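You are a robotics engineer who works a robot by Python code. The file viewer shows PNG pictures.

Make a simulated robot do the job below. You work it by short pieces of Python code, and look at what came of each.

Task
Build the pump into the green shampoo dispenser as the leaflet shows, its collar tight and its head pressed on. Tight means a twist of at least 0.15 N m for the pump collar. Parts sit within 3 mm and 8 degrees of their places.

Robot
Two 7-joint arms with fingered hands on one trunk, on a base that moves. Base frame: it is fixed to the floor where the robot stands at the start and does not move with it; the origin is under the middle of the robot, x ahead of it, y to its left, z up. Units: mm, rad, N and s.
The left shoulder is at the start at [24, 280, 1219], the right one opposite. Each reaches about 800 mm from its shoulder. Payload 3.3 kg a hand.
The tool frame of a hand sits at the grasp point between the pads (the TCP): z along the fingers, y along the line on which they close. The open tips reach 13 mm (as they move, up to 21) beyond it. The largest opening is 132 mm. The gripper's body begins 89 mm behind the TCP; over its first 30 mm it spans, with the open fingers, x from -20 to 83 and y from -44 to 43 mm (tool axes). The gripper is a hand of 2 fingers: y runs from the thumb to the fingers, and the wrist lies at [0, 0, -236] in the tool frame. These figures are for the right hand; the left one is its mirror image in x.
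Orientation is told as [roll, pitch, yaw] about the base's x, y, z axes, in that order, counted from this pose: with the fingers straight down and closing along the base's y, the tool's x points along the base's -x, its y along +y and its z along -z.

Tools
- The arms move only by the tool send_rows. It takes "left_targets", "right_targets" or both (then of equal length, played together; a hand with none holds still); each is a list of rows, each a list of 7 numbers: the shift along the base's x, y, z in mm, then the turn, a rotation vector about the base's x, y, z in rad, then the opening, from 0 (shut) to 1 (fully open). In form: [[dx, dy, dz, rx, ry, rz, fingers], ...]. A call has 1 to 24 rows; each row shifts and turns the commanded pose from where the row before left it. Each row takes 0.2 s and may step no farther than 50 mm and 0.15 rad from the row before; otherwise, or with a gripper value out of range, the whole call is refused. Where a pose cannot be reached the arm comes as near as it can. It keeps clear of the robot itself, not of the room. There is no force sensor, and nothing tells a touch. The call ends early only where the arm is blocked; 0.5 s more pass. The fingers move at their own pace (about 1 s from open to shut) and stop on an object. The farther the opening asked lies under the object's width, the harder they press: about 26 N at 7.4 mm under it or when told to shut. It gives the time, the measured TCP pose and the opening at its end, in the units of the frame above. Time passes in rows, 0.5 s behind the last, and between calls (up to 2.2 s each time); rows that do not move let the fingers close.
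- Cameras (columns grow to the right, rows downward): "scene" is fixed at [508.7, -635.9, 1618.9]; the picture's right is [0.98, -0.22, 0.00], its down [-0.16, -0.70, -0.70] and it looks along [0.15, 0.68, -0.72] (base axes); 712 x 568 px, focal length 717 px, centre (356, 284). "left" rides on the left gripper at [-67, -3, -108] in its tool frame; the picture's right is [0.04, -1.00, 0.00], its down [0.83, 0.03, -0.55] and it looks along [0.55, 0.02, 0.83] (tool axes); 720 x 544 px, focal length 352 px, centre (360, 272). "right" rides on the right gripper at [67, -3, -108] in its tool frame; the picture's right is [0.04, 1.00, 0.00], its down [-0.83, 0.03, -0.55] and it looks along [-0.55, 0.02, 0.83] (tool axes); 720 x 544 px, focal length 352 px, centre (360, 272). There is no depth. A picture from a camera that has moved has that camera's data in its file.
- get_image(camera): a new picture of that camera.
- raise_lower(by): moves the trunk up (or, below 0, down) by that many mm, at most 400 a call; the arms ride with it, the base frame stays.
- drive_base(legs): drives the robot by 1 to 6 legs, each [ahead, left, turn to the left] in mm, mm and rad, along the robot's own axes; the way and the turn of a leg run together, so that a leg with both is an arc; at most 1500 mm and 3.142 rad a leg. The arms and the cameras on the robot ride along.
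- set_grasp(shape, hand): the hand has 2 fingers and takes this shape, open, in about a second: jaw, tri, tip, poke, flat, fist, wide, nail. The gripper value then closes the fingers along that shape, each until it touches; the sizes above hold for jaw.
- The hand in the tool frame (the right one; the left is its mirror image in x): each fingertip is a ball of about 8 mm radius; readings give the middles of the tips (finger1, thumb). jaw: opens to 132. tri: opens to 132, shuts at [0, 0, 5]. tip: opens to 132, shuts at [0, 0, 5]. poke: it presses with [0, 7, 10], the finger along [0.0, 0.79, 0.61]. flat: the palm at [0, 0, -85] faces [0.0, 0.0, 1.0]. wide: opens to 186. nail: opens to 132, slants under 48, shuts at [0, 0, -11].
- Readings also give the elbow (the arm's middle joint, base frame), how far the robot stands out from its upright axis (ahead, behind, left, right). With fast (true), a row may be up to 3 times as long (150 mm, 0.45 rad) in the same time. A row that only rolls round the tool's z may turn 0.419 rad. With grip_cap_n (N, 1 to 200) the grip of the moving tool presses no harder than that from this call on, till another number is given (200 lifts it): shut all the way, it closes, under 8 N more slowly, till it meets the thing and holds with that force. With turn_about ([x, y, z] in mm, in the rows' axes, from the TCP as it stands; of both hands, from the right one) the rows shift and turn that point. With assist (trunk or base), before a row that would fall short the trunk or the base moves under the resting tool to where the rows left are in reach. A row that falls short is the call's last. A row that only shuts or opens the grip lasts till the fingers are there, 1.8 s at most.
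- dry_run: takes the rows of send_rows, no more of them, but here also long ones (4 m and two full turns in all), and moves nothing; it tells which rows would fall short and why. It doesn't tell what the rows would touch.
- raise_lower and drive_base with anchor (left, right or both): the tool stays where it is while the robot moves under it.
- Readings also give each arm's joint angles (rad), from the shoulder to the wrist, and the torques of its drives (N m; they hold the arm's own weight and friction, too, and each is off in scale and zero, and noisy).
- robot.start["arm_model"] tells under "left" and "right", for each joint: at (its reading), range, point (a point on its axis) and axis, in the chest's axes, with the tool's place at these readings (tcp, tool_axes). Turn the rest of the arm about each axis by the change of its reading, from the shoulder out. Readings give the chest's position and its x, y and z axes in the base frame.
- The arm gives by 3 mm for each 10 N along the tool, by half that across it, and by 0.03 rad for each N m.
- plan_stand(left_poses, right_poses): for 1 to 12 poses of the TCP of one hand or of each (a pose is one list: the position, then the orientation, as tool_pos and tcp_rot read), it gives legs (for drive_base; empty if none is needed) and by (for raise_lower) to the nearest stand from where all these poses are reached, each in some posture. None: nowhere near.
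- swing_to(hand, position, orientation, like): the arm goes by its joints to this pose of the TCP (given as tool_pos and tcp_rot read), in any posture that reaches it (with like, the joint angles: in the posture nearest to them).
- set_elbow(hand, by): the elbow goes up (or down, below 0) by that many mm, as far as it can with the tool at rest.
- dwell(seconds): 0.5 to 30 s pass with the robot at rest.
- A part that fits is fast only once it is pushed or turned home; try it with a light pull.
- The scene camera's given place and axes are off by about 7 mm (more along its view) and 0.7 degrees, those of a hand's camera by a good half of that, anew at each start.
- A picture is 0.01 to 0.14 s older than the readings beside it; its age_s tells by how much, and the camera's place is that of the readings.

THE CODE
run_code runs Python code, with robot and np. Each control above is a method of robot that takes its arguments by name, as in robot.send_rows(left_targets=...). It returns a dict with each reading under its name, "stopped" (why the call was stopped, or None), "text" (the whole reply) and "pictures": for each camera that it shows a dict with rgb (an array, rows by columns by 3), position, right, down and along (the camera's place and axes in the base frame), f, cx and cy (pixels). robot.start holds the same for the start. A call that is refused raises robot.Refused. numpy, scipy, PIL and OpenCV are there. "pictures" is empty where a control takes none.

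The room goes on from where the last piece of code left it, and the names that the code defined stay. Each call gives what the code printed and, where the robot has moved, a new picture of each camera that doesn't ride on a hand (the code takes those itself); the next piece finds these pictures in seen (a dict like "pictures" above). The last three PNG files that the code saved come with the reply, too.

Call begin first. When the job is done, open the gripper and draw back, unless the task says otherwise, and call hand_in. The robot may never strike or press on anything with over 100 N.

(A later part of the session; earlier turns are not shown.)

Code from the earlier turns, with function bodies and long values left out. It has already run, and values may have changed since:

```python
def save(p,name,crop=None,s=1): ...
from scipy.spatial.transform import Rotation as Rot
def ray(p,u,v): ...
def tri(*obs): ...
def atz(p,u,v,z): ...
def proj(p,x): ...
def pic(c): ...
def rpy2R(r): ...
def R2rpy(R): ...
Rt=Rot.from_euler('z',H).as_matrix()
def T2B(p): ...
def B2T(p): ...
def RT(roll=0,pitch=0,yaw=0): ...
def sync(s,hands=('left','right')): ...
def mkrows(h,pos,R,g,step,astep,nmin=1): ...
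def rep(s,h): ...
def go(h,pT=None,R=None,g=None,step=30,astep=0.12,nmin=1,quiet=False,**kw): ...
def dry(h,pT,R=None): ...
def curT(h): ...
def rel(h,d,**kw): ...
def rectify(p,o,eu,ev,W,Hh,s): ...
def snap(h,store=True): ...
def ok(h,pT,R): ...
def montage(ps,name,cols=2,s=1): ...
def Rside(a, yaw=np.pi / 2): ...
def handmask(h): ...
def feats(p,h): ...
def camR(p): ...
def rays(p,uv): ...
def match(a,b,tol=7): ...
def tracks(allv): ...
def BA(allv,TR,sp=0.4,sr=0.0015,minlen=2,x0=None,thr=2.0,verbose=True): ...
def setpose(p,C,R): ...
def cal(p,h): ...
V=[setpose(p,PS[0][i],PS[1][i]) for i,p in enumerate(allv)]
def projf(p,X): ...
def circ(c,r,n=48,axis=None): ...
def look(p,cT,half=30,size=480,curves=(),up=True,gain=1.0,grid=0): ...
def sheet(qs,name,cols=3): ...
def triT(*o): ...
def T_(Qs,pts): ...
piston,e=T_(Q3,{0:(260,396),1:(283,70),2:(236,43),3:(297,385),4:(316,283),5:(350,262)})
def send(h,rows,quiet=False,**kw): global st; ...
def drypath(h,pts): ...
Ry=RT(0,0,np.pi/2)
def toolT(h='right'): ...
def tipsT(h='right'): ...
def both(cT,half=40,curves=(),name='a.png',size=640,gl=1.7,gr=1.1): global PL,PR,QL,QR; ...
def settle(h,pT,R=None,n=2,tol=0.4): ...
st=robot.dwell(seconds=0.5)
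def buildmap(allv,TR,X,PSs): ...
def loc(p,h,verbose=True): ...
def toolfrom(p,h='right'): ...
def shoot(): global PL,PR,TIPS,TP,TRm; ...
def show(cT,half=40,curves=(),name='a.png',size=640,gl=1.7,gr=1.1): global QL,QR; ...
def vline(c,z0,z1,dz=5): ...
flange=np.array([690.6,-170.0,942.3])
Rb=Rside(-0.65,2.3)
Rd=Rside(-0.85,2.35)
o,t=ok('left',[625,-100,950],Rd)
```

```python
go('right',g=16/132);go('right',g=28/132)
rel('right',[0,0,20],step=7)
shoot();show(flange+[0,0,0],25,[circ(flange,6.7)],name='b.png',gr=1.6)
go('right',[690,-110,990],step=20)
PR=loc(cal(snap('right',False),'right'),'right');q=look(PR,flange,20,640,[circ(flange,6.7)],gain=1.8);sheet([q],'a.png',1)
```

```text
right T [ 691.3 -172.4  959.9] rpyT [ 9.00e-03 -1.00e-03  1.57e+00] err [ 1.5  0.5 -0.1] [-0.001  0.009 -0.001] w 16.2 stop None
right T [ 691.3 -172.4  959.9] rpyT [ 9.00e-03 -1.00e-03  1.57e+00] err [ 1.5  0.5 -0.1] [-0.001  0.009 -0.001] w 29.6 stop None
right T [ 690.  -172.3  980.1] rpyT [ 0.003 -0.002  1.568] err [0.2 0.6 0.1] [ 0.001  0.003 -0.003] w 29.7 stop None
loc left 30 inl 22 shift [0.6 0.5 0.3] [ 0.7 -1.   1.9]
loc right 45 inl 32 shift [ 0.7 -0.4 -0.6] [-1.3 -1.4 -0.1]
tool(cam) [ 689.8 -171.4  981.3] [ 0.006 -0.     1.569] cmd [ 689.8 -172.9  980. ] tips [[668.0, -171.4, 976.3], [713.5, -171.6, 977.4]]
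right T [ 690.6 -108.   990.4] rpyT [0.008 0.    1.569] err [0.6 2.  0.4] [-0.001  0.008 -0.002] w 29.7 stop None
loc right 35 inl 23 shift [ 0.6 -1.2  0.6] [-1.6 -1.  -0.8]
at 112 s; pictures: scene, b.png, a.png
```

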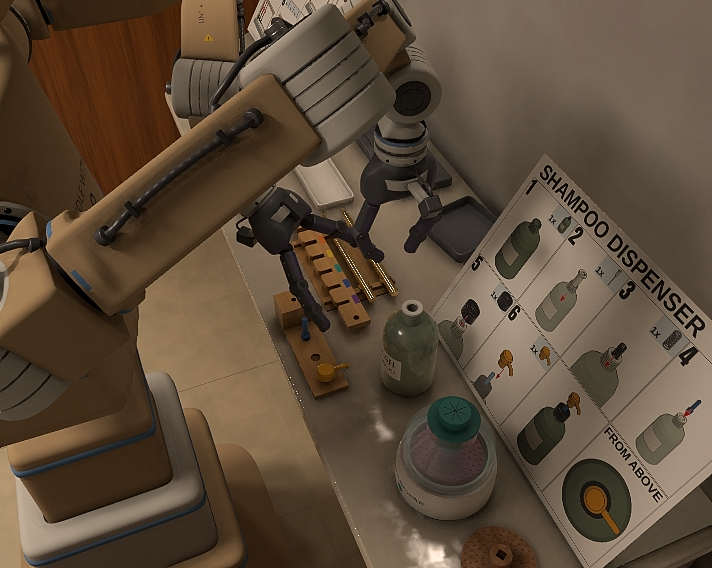

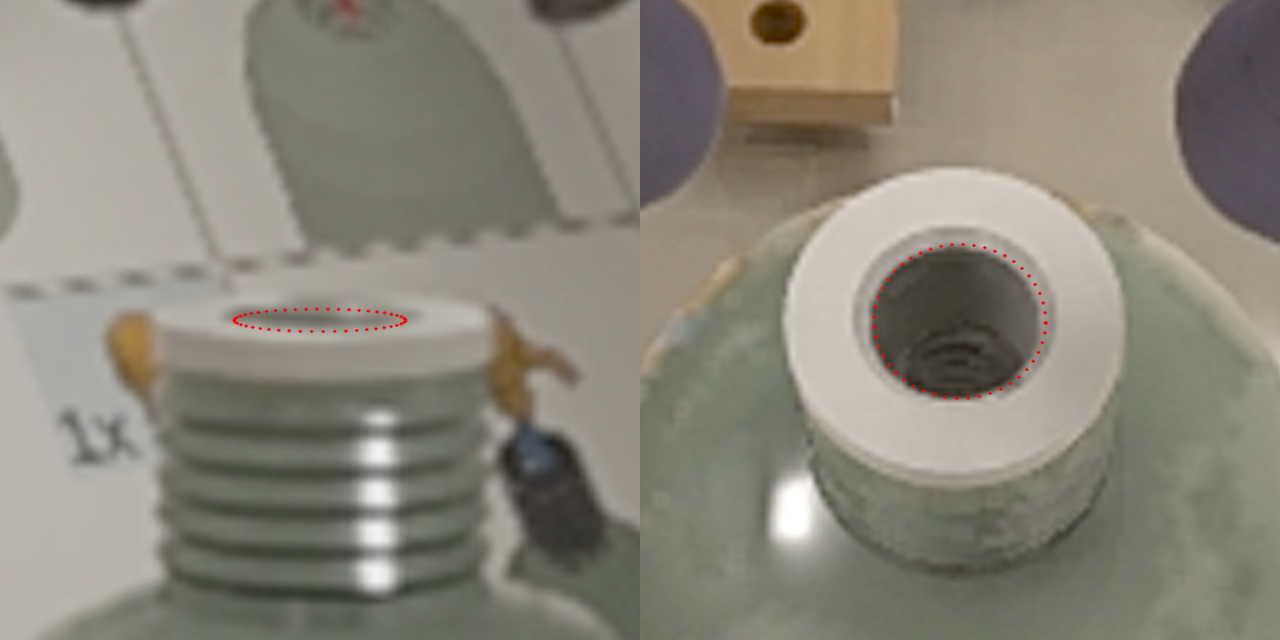

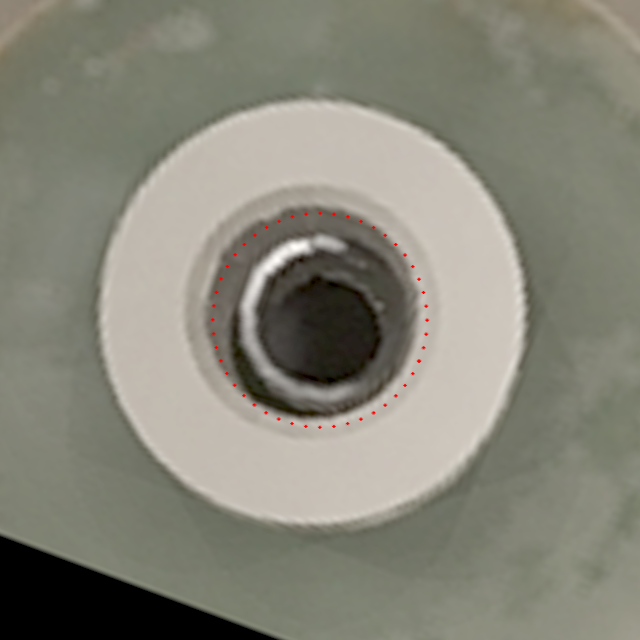

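```python
go('right',[670,-160,1000])
for pt in ([532,-15,890],[530,-35,885]):
    o,t=ok('left',pt,Rb);print(pt,t)
    if o: break
go('left',[575,-55,935],Rside(-0.72,2.3));go('left',pt,Rb)
drypath('right',[([600,-80,960],Ry),([580,-59,880],Ry),([580,-59,846],Ry)])
go('right',[600,-80,960],g=24/132);go('right',[579.2,-59.5,880],step=20);go('right',[579.2,-59.5,846],step=7)
go('right',g=16/132)
shoot();show(piston+[0,0,-12],30,[circ(piston,4),TIPS,vline(piston,805,850)])
```

```text
right T [ 671.2 -159.9  999.6] rpyT [ 0.006 -0.004  1.571] err [ 1.2  0.1 -0.4] [0.003 0.007 0.   ] w 29.7 stop None
[532, -15, 890] every row is in reach
left fingertips at the last pose, as now bent (base frame): [[486.0, 17.0, 885.0], [577.0, 135.0, 885.0]]
left T [578.4 -55.7 934.5] rpyT [-1.000e-03  7.180e-01  2.311e+00] err [ 3.4 -0.7 -0.5] [0.002 0.001 0.012] w 132.1 stop None
left T [534.9 -15.7 888.7] rpyT [-1.000e-03  6.500e-01  2.305e+00] err [ 2.9 -0.7 -1.3] [ 0.001 -0.     0.006] w 132.1 stop None
every row is in reach
right fingertips at the last pose, as now bent (base frame): [[560.0, 40.0, 840.0], [605.0, 48.0, 841.0]]
right T [600.7 -78.6 958.8] rpyT [8.000e-03 1.000e-03 1.569e+00] err [ 0.7  1.4 -1.2] [-0.002  0.008 -0.002] w 23.6 stop None
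right T [581.2 -57.7 881. ] rpyT [8.000e-03 1.000e-03 1.569e+00] err [2.  1.8 1. ] [-0.002  0.008 -0.002] w 23.5 stop None
right T [581.4 -58.1 846. ] rpyT [5.000e-03 1.000e-03 1.569e+00] err [ 2.2  1.4 -0. ] [-0.002  0.005 -0.002] w 23.5 stop None
right T [581.2 -58.6 846. ] rpyT [5.000e-03 1.000e-03 1.569e+00] err [ 2.   0.9 -0. ] [-0.002  0.005 -0.002] w 15.0 stop None
loc left 15 inl 6 shift [ 0.3  0.4 -0.1] [0.7 0.3 0.9]
loc right few 4
tool(cam) [578.5 -57.1 846.8] [0.006 0.    1.572] cmd [579.2 -59.5 846. ] tips [[562.9, -56.7, 841.0], [595.0, -57.0, 841.8]]
at 120 s; pictures: scene, a.png
```

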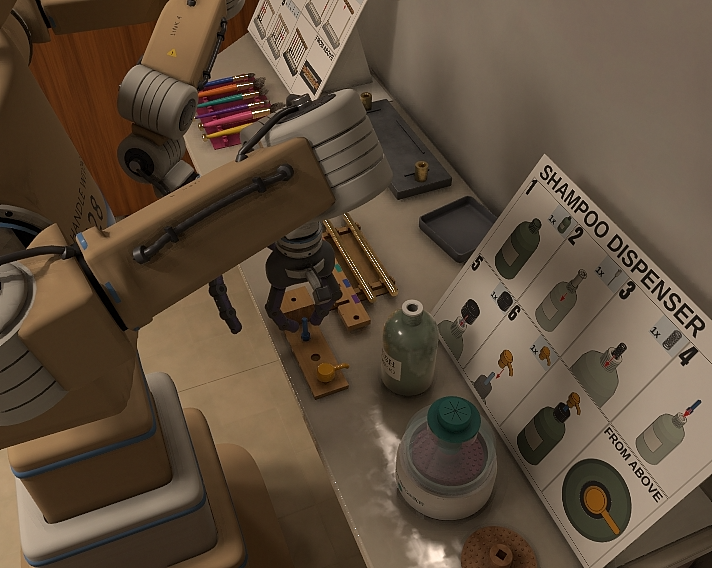

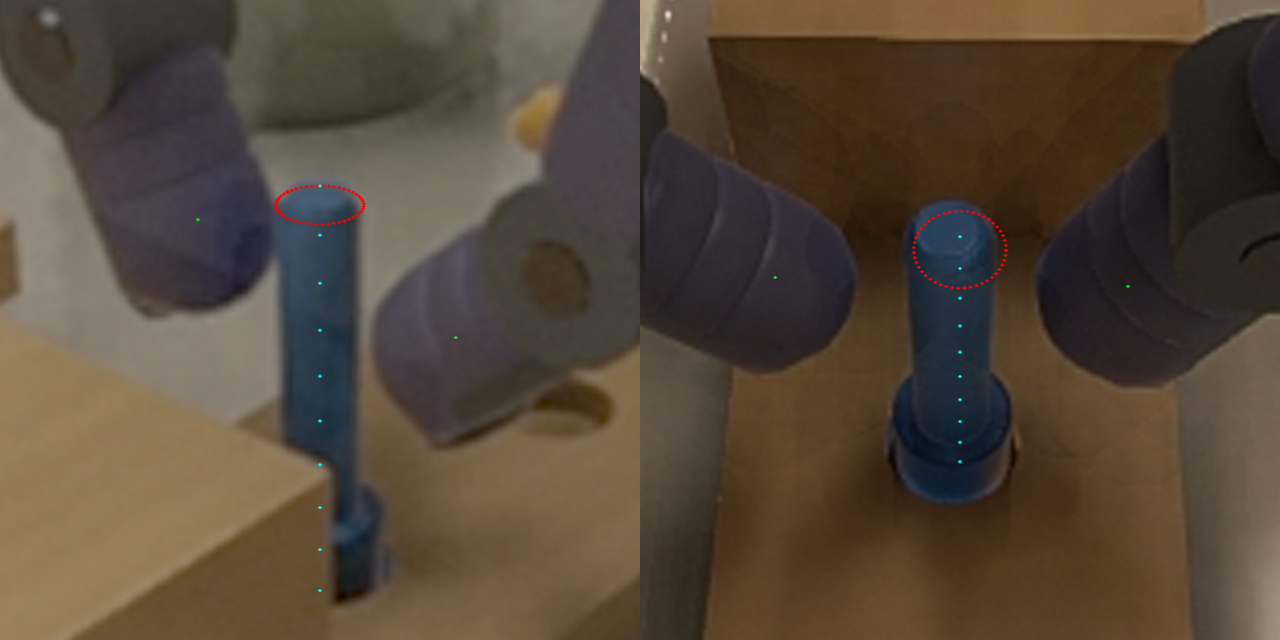

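```python
go('right',g=0,grip_cap_n=6)
shoot();show(piston+[0,0,-12],30,[TIPS,vline(piston,805,850)],name='b.png')
print(st['right_fingertips'])
if st['right_gripper_width']>2:
    rel('right',[0,0,15],step=4);rel('right',[0,0,25],step=8)
    shoot();show(piston+[0,0,18],35,[vline(piston,830,900),TIPS])
```

```text
right T [581.3 -58.6 846. ] rpyT [5.000e-03 1.000e-03 1.569e+00] err [ 2.1  0.9 -0. ] [-0.002  0.005 -0.002] w 3.5 stop None
loc left 11 inl 6 shift [0.4 0.6 0.1] [ 0.9 -0.1  0.7]
loc right few 1
tool(cam) [578.5 -57.1 846.8] [0.006 0.    1.572] cmd [579.2 -59.5 846. ] tips [[569.1, -56.9, 842.2], [588.9, -57.6, 841.2]]
[[-0.2, 9.4, 4.7], [0.5, -10.4, 5.5]]
right T [580.6 -57.8 860.1] rpyT [0.007 0.    1.567] err [ 1.4  1.7 -0.9] [-0.001  0.007 -0.004] w 3.7 stop None
right T [579.8 -57.3 884.6] rpyT [0.007 0.002 1.569] err [ 0.6  2.2 -1.4] [-0.003  0.007 -0.002] w 3.7 stop None
loc left 13 inl 7 shift [ 0.3  0.4 -0.1] [0.7 0.2 1. ]
loc right 10 inl 5 shift [-0.4 -0.4  0.2] [0.  0.4 1.1]
tool(cam) [579.  -57.6 885.5] [ 0.006 -0.002  1.57 ] cmd [579.2 -59.5 886. ] tips [[569.5, -57.4, 880.9], [589.3, -58.1, 880.0]]
at 124 s; pictures: scene, b.png, a.png
```

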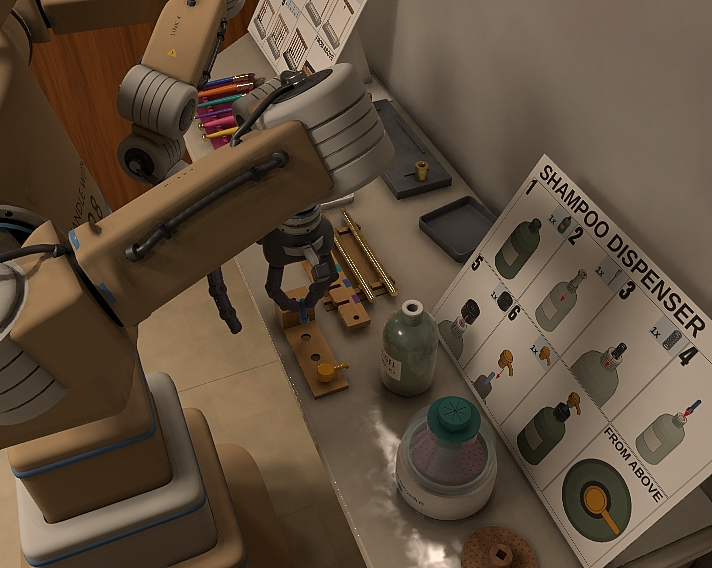

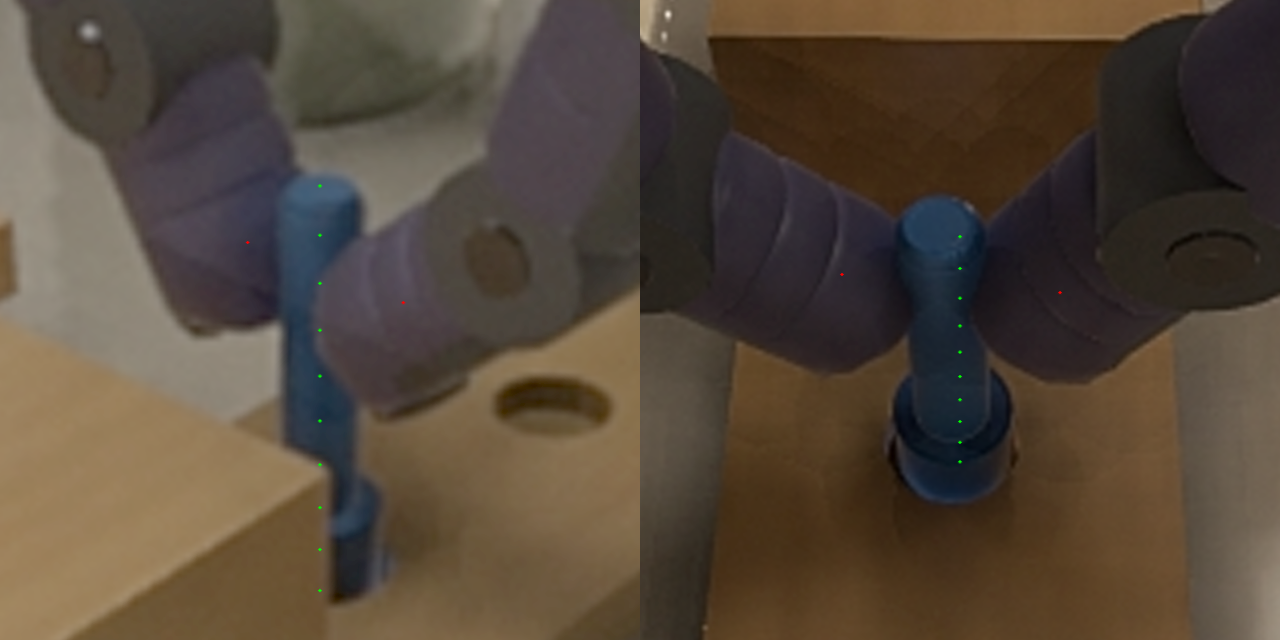

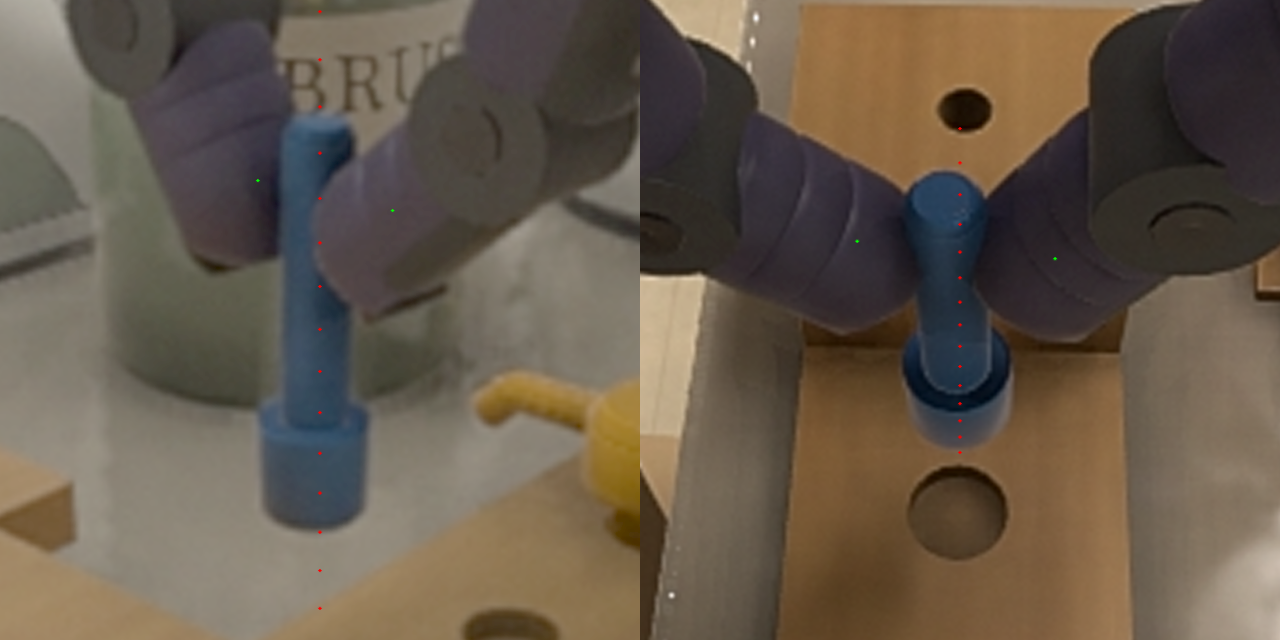

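```python
Rp=Rt@Rot.from_rotvec([0.015,0.028,0]).as_matrix()@Rt.T@Ry
go('right',[600,-90,1005],step=20);go('right',[690.5,-171.5,1005],Rp,step=20)
go('left',[580,-55,930],Rside(-0.72,2.3));go('left',[625,-100,950],Rd)
go('right',[690.5,-171.5,990],step=7)
shoot();show(flange+[0,0,22],32,[vline(flange,940,995),circ(flange,6.7)],size=800)
```

```text
right T [ 599.4  -88.6 1006.2] rpyT [0.007 0.    1.569] err [-0.6  1.4  1.2] [-0.001  0.007 -0.002] w 3.7 stop None
right T [ 692.  -170.2 1004.3] rpyT [ 0.036 -0.015  1.568] err [ 1.5  1.3 -0.7] [-0.001  0.008 -0.002] w 3.7 stop None
left T [581.5 -55.  930.5] rpyT [2.000e-03 7.160e-01 2.306e+00] err [1.5 0.  0.5] [0.001 0.004 0.005] w 132.1 stop None
left T [ 626.8 -101.   948.1] rpyT [0.    0.841 2.354] err [ 1.8 -1.  -1.9] [0.005 0.007 0.004] w 132.1 stop None
right T [ 690.8 -169.9  987.2] rpyT [ 0.034 -0.012  1.569] err [ 0.3  1.6 -2.8] [-0.004  0.005 -0.002] w 3.7 stop None
loc left 33 inl 24 shift [0.2 0.2 0.2] [-0.8 -0.7  1. ]
loc right 34 inl 27 shift [ 0.7 -0.6 -0.1] [-1.  -1.1 -1.5]
tool(cam) [ 690.7 -170.   989.4] [ 0.035 -0.01   1.567] cmd [ 690.5 -171.5  990. ] tips [[681.2, -169.7, 985.0], [700.9, -170.5, 983.5]]
at 130 s; pictures: scene, a.png
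```

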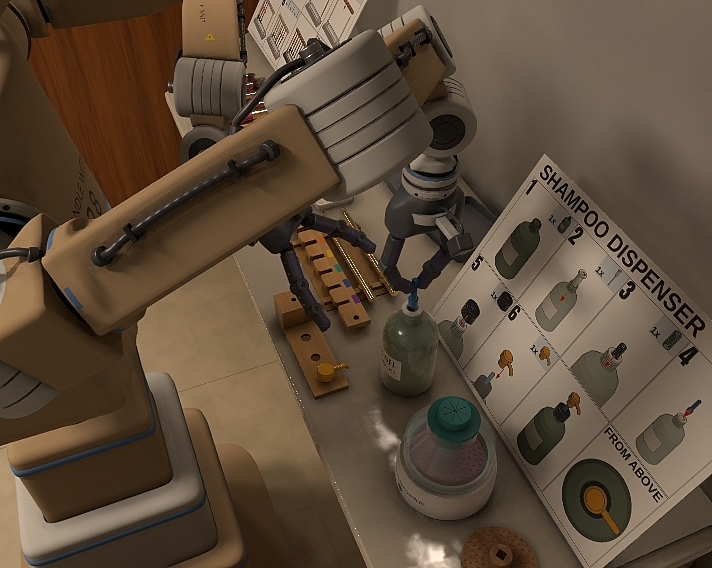

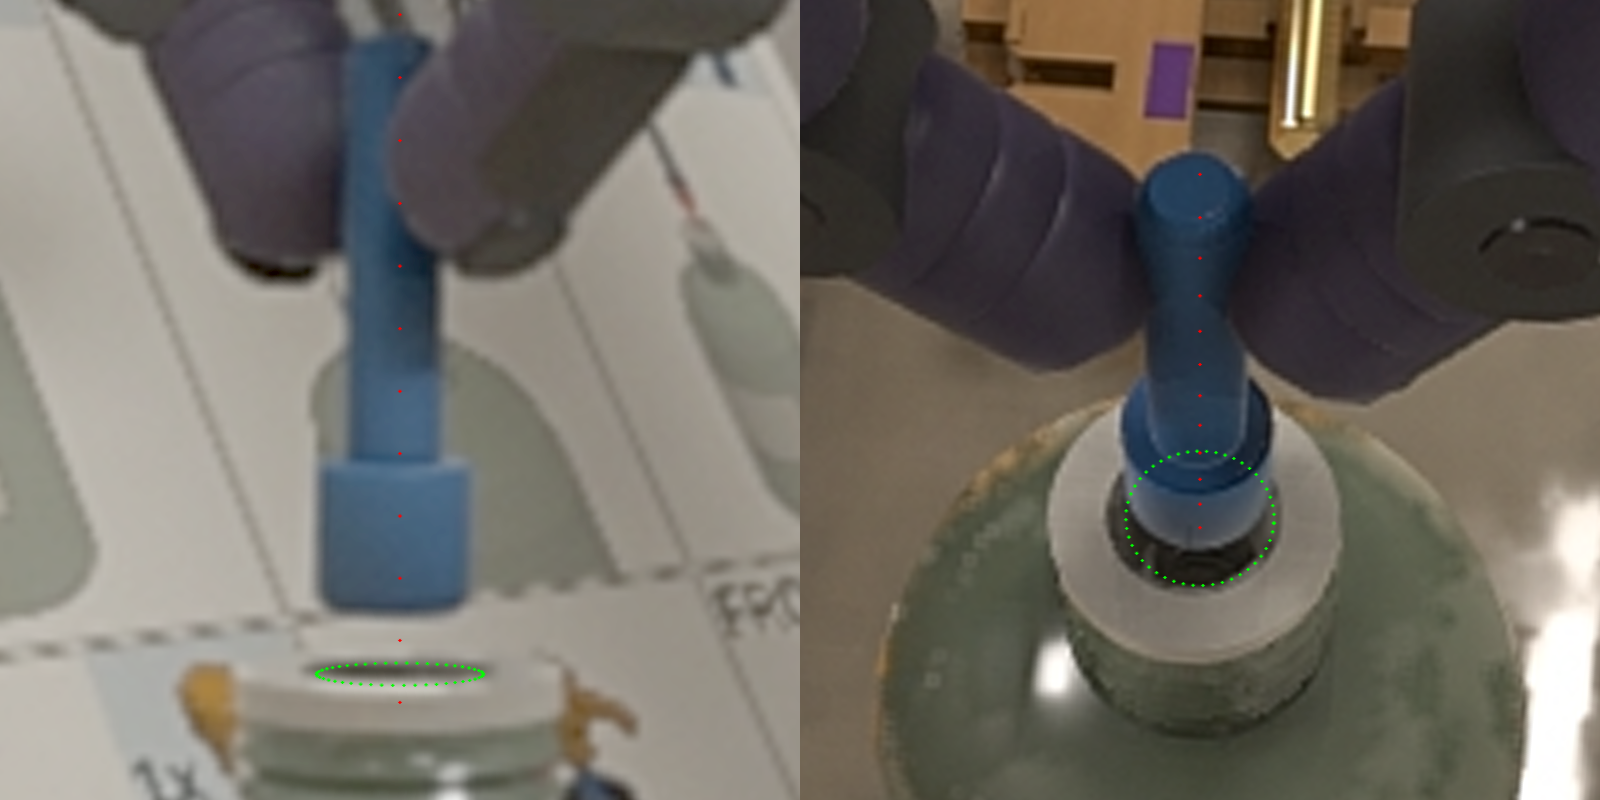

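```python
rel('right',[-0.3,-0.25,-3])
rel('right',[0,0,-6],step=2)
shoot();show(flange+[0,0,15],32,[vline(flange,940,995),circ(flange,6.7)],name='b.png')
```

```text
right T [ 690.1 -170.6  986.5] rpyT [ 0.034 -0.013  1.569] err [-0.1  1.1 -0.5] [-0.003  0.006 -0.002] w 3.7 stop None
right T [ 690.7 -171.   980.6] rpyT [ 0.034 -0.013  1.569] err [ 0.5  0.8 -0.4] [-0.003  0.006 -0.002] w 3.7 stop None
loc left 35 inl 26 shift [0.2 0.3 0.2] [-0.7 -0.8  1. ]
loc right 35 inl 23 shift [ 0.3 -0.8  0.6] [-1.1 -0.2  0.5]
tool(cam) [ 691.1 -170.3  981. ] [ 0.035 -0.01   1.568] cmd [ 690.2 -171.8  981. ] tips [[681.5, -170.0, 976.6], [701.3, -170.8, 975.1]]
at 132 s; pictures: scene, b.png
```

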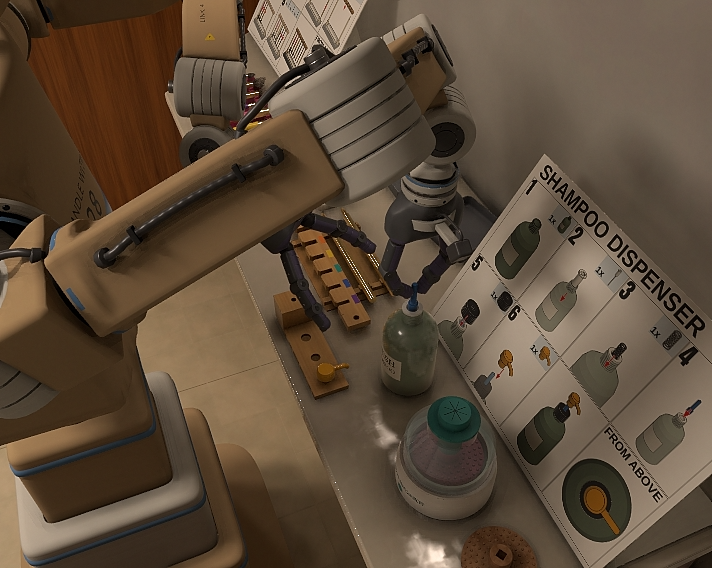

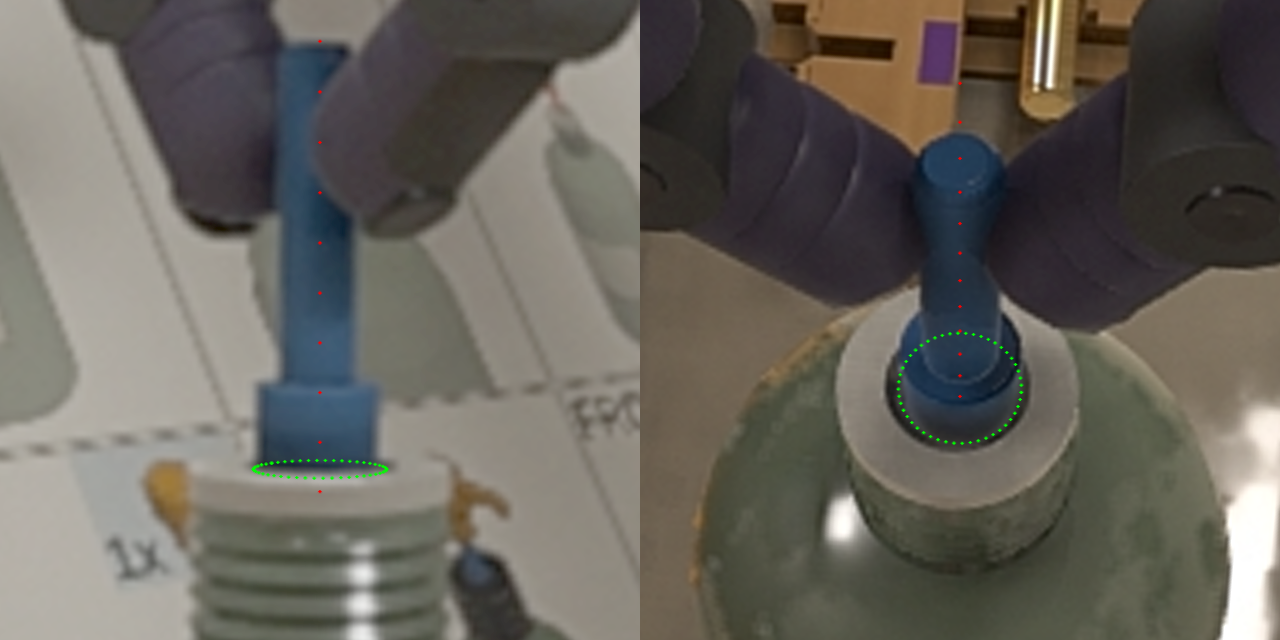

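```python
rel('right',[-0.2,-0.1,-7],step=2)
go('right',g=14/132);go('right',g=28/132)
rel('right',[0,0,25],step=7)
shoot();show(flange+[0,0,15],32,[vline(flange,940,995),circ(flange,6.7)],name='b.png')
```

```text
right T [ 690.9 -170.   973.7] rpyT [ 0.034 -0.013  1.569] err [ 0.9  1.9 -0.3] [-0.003  0.006 -0.002] w 3.6 stop None
right T [ 690.8 -170.1  973.7] rpyT [ 0.034 -0.013  1.569] err [ 0.8  1.8 -0.3] [-0.003  0.006 -0.002] w 11.6 stop None
right T [ 690.8 -170.1  973.7] rpyT [ 0.034 -0.013  1.569] err [ 0.8  1.8 -0.3] [-0.003  0.006 -0.002] w 25.4 stop None
right T [ 692.3 -170.5  997.2] rpyT [ 0.034 -0.011  1.568] err [ 2.3  1.3 -1.8] [-0.005  0.005 -0.003] w 25.6 stop None
loc left 34 inl 25 shift [0.3 0.2 0.3] [-0.6 -0.7  0.9]
loc right 45 inl 31 shift [ 0.5 -0.6 -0. ] [-1.4 -1.1  0.1]
tool(cam) [ 691.1 -170.2  998. ] [ 0.033 -0.01   1.568] cmd [ 690.  -171.9  999. ] tips [[669.0, -170.5, 993.6], [712.7, -169.6, 991.2]]
at 136 s; pictures: scene, b.png
```

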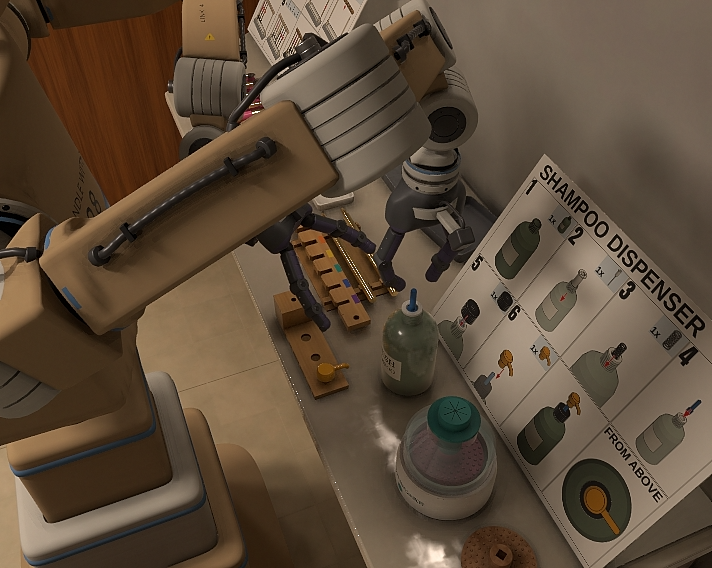

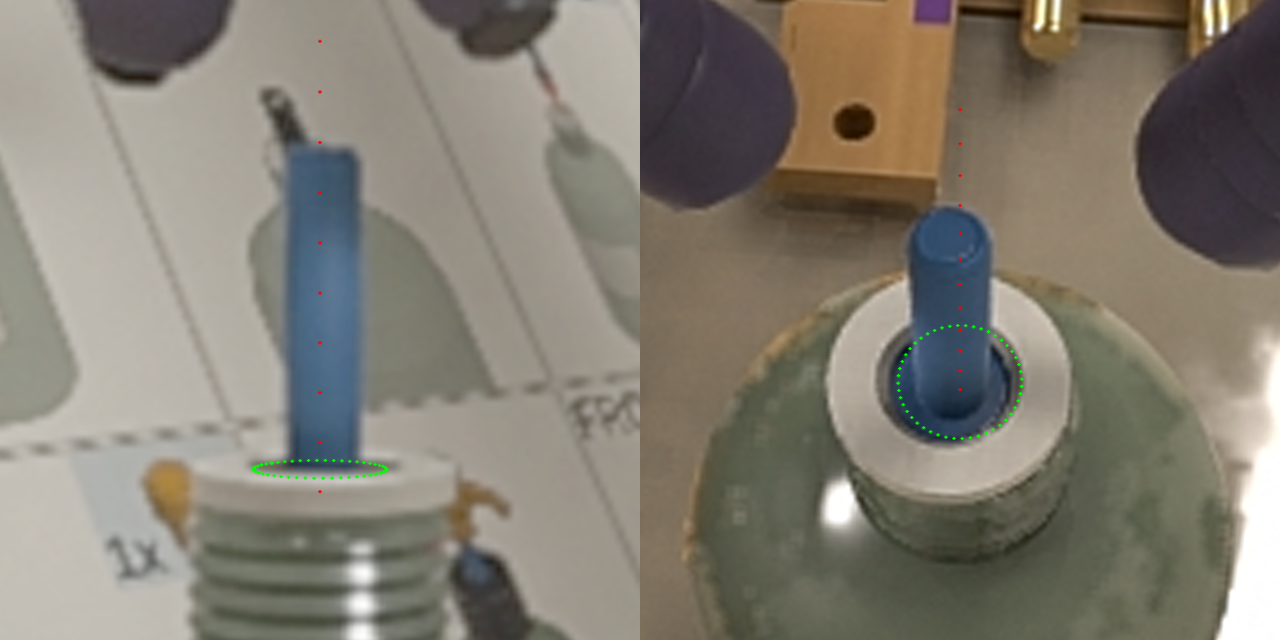

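```python
go('right',[660,-230,1040],Ry)
go('left',[610,-20,970],Rside(-0.6,2.0))
go('left',[600,200,940],RT(0,0,np.pi/2),g=60/132);PC1=loc(cal(snap('left',False),'left'),'left')
go('left',[586,262,870]);PC2=loc(cal(snap('left',False),'left'),'left')
Qc=[look(p,[586,265,815],30,400,gain=1.8) for p in (V[15],V[16],V[5],V[6],PC1,PC2)];sheet(Qc,'a.png')
```

```text
right T [ 661.3 -230.9 1039.1] rpyT [ 1.000e-03 -7.000e-03  1.568e+00] err [ 1.3 -0.9 -0.9] [ 0.007  0.002 -0.003] w 25.6 stop None
left T [611.8 -21.3 969.2] rpyT [-1.000e-03  6.030e-01  2.006e+00] err [ 1.8 -1.3 -0.8] [-0.002 -0.002  0.007] w 132.1 stop None
left T [599.7 198.7 938.8] rpyT [1.000e-03 3.000e-03 1.575e+00] err [-0.3 -1.3 -1.2] [-0.003  0.     0.004] w 58.1 stop None
loc left 21 inl 13 shift [-0.8 -0.  -0.2] [ 0.1  1.6 -1.6]
left T [588.3 263.2 870.1] rpyT [1.000e-03 1.000e-03 1.577e+00] err [2.3 1.2 0.1] [-0.001  0.001  0.006] w 60.3 stop None
loc left 17 inl 4 shift [-0.5  0.2 -0.3] [ 0.4  0.2 -0.9]
at 143 s; pictures: scene, a.png
```

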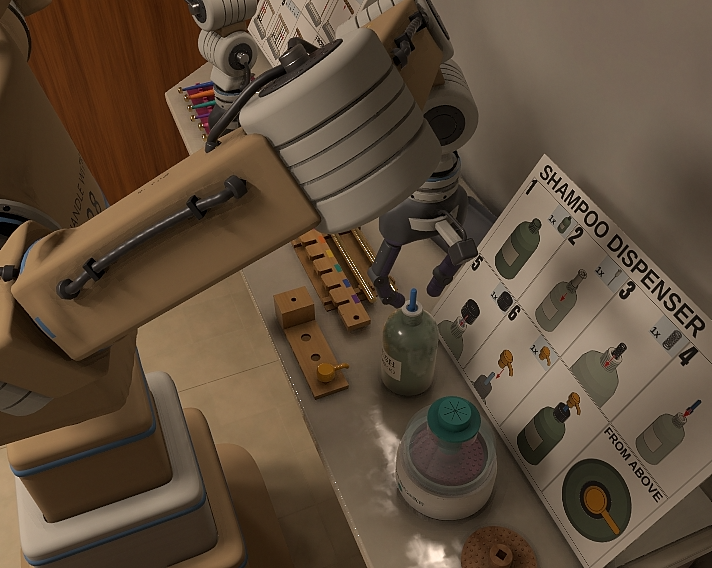

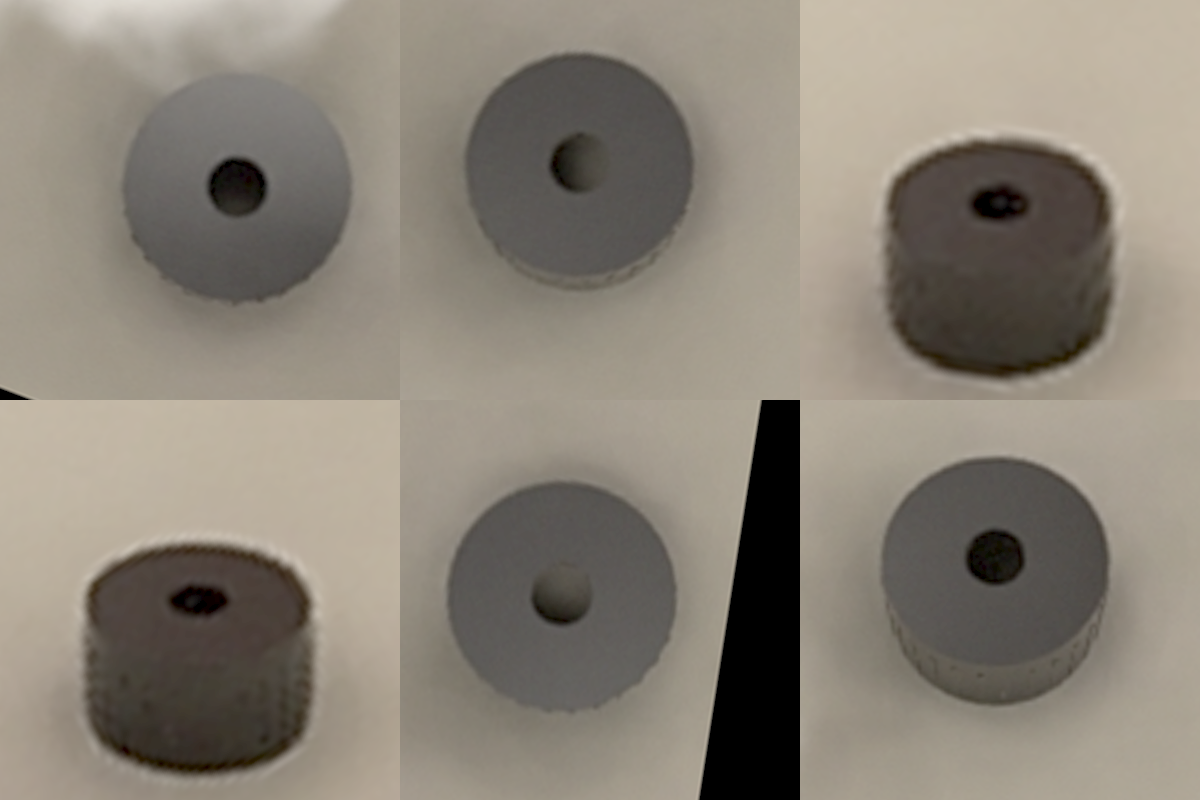

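```python
collar,e=T_(Qc,{0:(238,186),1:(180,162),2:(200,202),3:(199,200),4:(162,194),5:(196,156)});print(collar,e)
Rl=RT(0,0,np.pi/2)
go('left',[collar[0]-1.2,collar[1]-0.5,collar[2]+20],g=46/132,step=10)
go('left',[collar[0]-1.2,collar[1]-0.5,collar[2]-2],step=6)
def shootL():
    global PL,TPl,TRl,TIPSl
    PL=loc(cal(snap('left',False),'left'),'left');TPl,TRl=toolfrom(PL,'left');TIPSl=np.array([TPl+TRl@np.array(t) for t in st['left_fingertips']]);print('left tool',TPl.round(1),TIPSl.round(1).tolist())
shootL();sheet([look(PL,collar-[0,0,8],40,700,[circ(collar,17),circ(collar,4.3),TIPSl,circ(collar-[0,0,22],17)],gain=1.8)],'a.png',1)
```

```text
[586.1 259.2 818.8] [0.3, 0.2, 0.2, 0.1, 0.1, 0.2]
left T [587.9 258.2 837.8] rpyT [1.000e-03 1.000e-03 1.577e+00] err [ 3.  -0.5 -1. ] [-0.001  0.001  0.006] w 45.4 stop None
left T [587.8 258.2 816.2] rpyT [1.000e-03 1.000e-03 1.577e+00] err [ 2.9 -0.5 -0.6] [-0.001  0.001  0.006] w 45.9 stop None
loc left few 0
left tool [586.6 257.8 816.2] [[555.6, 258.2, 811.2], [617.8, 258.3, 811.2]]
at 145 s; pictures: scene, a.png
```

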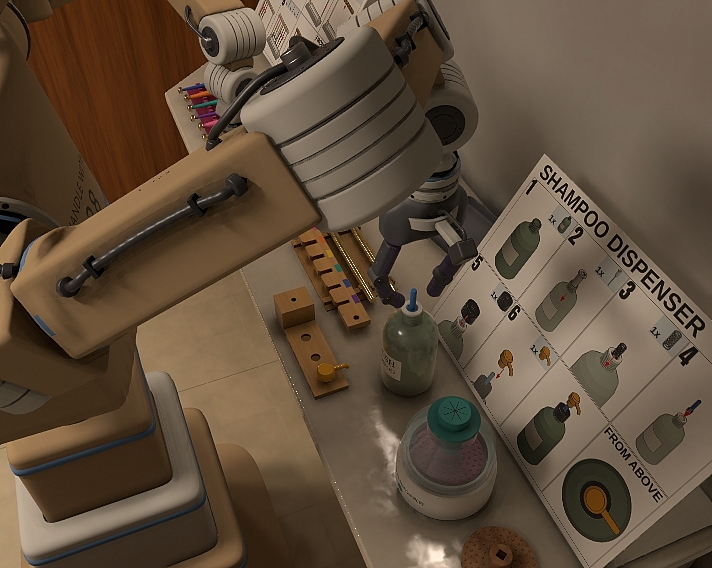

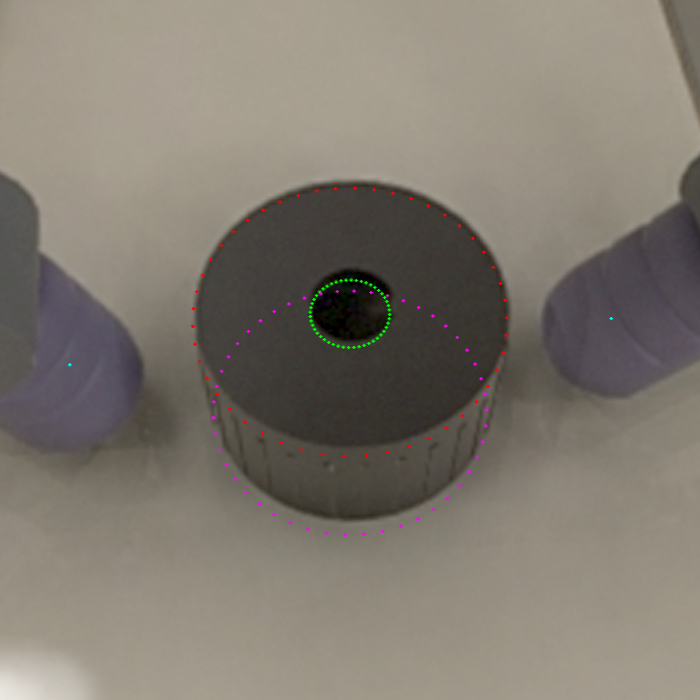

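```python
go('left',g=0,grip_cap_n=8)
rel('left',[0,0,20],step=6)
print(st['left_gripper_width'])
go('left',[585,250,900],step=20)
drypath('left',[([578,-10,900],Rl),([578,-10,862],Rl)])
go('left',[578,-10,900],step=25)
go('left',[578,-10,870],step=10)
shootL();PR=loc(cal(snap('right',False),'right'),'right')
show([579,-10,850],45,[circ([579.3,-10.2,842],17),TIPSl])
```

```text
left T [587.9 258.1 816.4] rpyT [1.000e-03 1.000e-03 1.577e+00] err [ 3.  -0.6 -0.4] [-0.001  0.001  0.006] w 29.3 stop None
left T [587.6 256.2 836.6] rpyT [-1.000e-03  1.000e-03  1.577e+00] err [ 2.7 -2.5 -0.2] [-0.001 -0.001  0.006] w 29.4 stop None
29.4
left T [588.  249.4 899.9] rpyT [-1.000e-03  1.000e-03  1.577e+00] err [ 3.  -0.6 -0.1] [-0.001 -0.001  0.006] w 29.4 stop None
every row is in reach
left fingertips at the last pose, as now bent (base frame): [[551.0, 86.0, 856.0], [595.0, 94.0, 857.0]]
left T [581.2  -9.4 899.7] rpyT [-0.005  0.     1.573] err [ 3.2  0.6 -0.3] [ 0.001 -0.005  0.002] w 29.3 stop None
left T [580.3  -9.9 868.5] rpyT [-0.005 -0.002  1.573] err [ 2.3  0.1 -1.5] [ 0.003 -0.005  0.002] w 29.3 stop None
loc left 12 inl 6 shift [ 0.9 -0.6 -0.2] [ 0.4 -0.3 -1. ]
left tool [580.4 -11.1 867.7] [[558.3, -10.9, 862.0], [601.9, -10.7, 863.6]]
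loc right 38 inl 31 shift [ 0.3 -0.8 -0.1] [-2.  -0.8 -0.7]
at 153 s; pictures: scene, a.png
```

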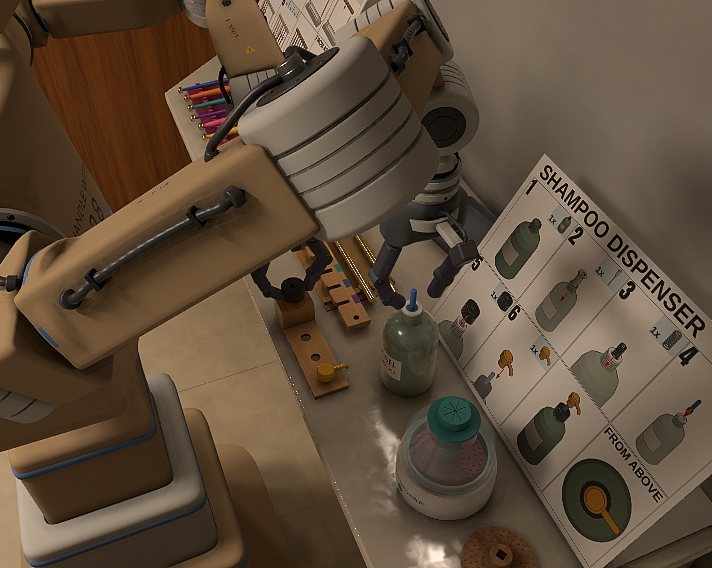

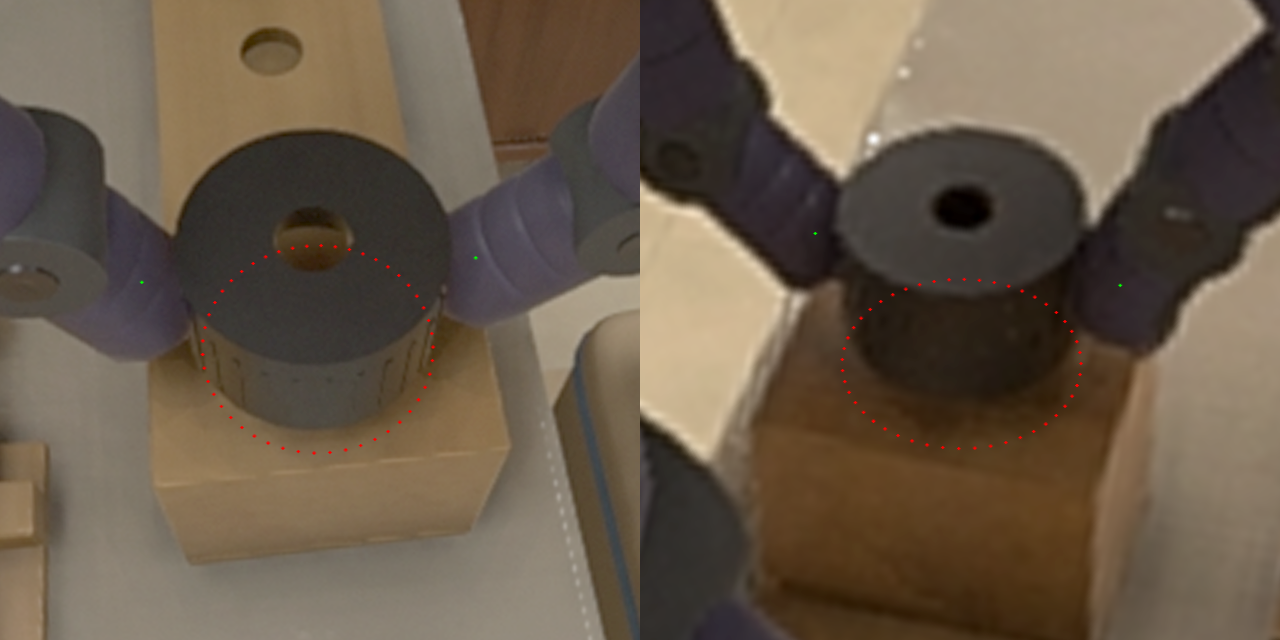

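```python
go('left',[577.5,-10,860.5],step=3)
go('left',g=38/132);go('left',g=55/132)
rel('left',[0,0,45],step=10)
shootL();PC3=PL
go('left',[560,60,915],Rside(-0.5,1.9),g=1.0)
Rc=Rside(-0.75,2.05)
o,t=ok('left',[535,75,885],Rc);print(t)
if o: go('left',[535,75,885],Rc)
drypath('right',[([600,-60,1010],Ry),([579,-12,930],Ry),([579,-12,862],Ry)])
go('right',[620,-90,1030],g=46/132);go('right',[590,-30,960]);go('right',[579,-12,895],step=20)
shoot();Qc=[look(p,[579,-10,860],30,500,gain=1.8) for p in (PC3,PL,PR)];sheet(Qc,'a.png')
```

```text
left T [580.4  -9.4 858.8] rpyT [-0.005 -0.002  1.573] err [ 2.9  0.6 -1.7] [ 0.003 -0.005  0.002] w 29.3 stop None
left T [580.7 -11.  858. ] rpyT [-0.005 -0.002  1.573] err [ 3.2 -1.  -2.5] [ 0.003 -0.005  0.002] w 37.5 stop None
left T [580.8 -11.  858.1] rpyT [-0.005 -0.002  1.573] err [ 3.3 -1.  -2.4] [ 0.003 -0.005  0.002] w 54.8 stop None
left T [582.6  -9.8 905. ] rpyT [-0.007  0.     1.575] err [ 5.1  0.2 -0.5] [ 0.001 -0.007  0.004] w 55.0 stop None
loc left 17 inl 7 shift [ 0.4 -0.6  0. ] [-0.5 -0.6 -0.7]
left tool [581.8 -11.4 905.1] [[546.6, -11.6, 899.9], [618.4, -11.1, 900.5]]
left T [563.6  60.3 912.8] rpyT [0.003 0.494 1.903] err [ 3.6  0.3 -2.2] [0.004 0.005 0.002] w 129.6 stop None
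every row is in reach
left fingertips at the last pose, as now bent (base frame): [[460.0, 119.0, 880.0], [577.0, 210.0, 881.0]]
left T [538.2  75.5 883.9] rpyT [-0.003  0.746  2.049] err [ 3.2  0.5 -1.1] [0.005 0.001 0.001] w 129.8 stop None
every row is in reach
right fingertips at the last pose, as now bent (base frame): [[551.0, 86.0, 856.0], [594.0, 94.0, 856.0]]
right T [ 620.8  -87.  1030.7] rpyT [0.006 0.    1.566] err [0.8 3.  0.7] [-0.001  0.006 -0.005] w 43.5 stop None
right T [591.4 -27.9 959. ] rpyT [ 0.005 -0.002  1.569] err [ 1.4  2.1 -1. ] [ 0.001  0.005 -0.002] w 43.2 stop None
right T [579.8 -10.9 895.5] rpyT [0.005 0.    1.567] err [0.8 1.1 0.5] [-0.001  0.005 -0.004] w 43.2 stop None
loc left 18 inl 13 shift [0.4 0.7 0. ] [1.3 0.2 0.4]
loc right 15 inl 0 shift [ 0.4 -0.6 -0.2] [-1.3 -0.8 -0.5]
tool(cam) [579.2 -10.  895.3] [ 0.006 -0.     1.566] cmd [579. -12. 895.] tips [[548.4, -11.0, 889.8], [610.3, -10.6, 890.1]]
at 165 s; pictures: scene, a.png
```

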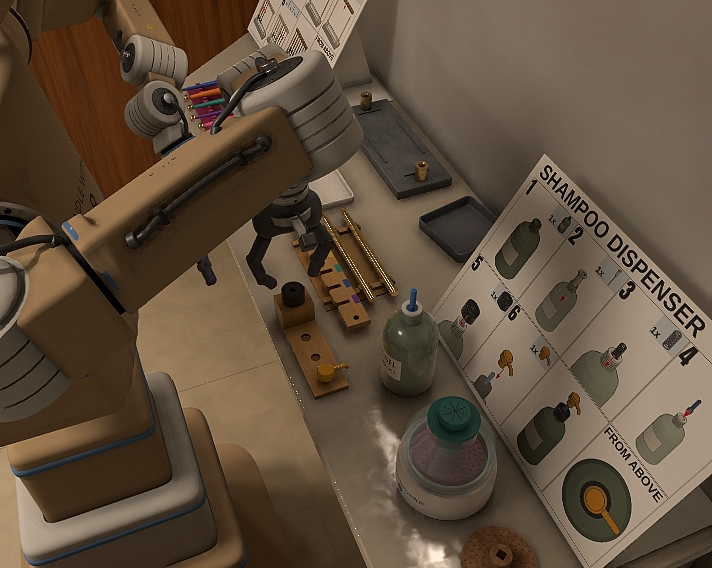

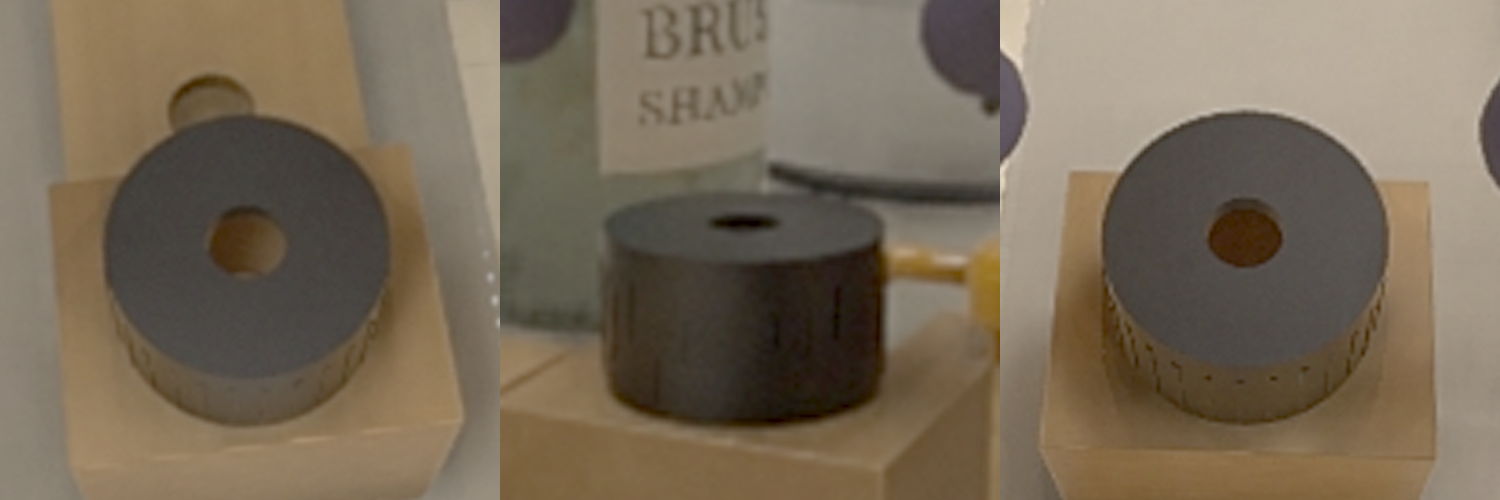

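```python
collar,e=T_(Qc,{0:(247,243),1:(245,222),2:(245,233)});print(collar,e)
go('right',[collar[0]-0.6,collar[1]-1.6,collar[2]-1.5],step=7)
go('right',g=39/132)
shoot();show(collar-[0,0,7],35,[circ(collar,17),TIPS])
```

```text
[579.   -9.4 863.5] [0.4, 0.3, 0.7]
right T [580.2  -8.8 861.6] rpyT [ 0.005 -0.002  1.569] err [ 1.8  2.2 -0.4] [ 0.001  0.005 -0.002] w 43.6 stop None
right T [579.7 -11.3 860.6] rpyT [ 0.005 -0.002  1.569] err [ 1.3 -0.3 -1.4] [ 0.001  0.005 -0.002] w 39.4 stop None
loc left 9 inl 5 shift [0.6 0.5 0.1] [1.2 0.  1. ]
loc right 8 inl 2 shift [ 0.1 -0.8  0.2] [-0.5 -0.3  0.4]
tool(cam) [579.   -9.1 861.7] [ 0.007 -0.002  1.567] cmd [578.4 -11.  862. ] tips [[552.2, -9.2, 857.1], [607.7, -9.5, 858.1]]
at 168 s; pictures: scene, a.png
```

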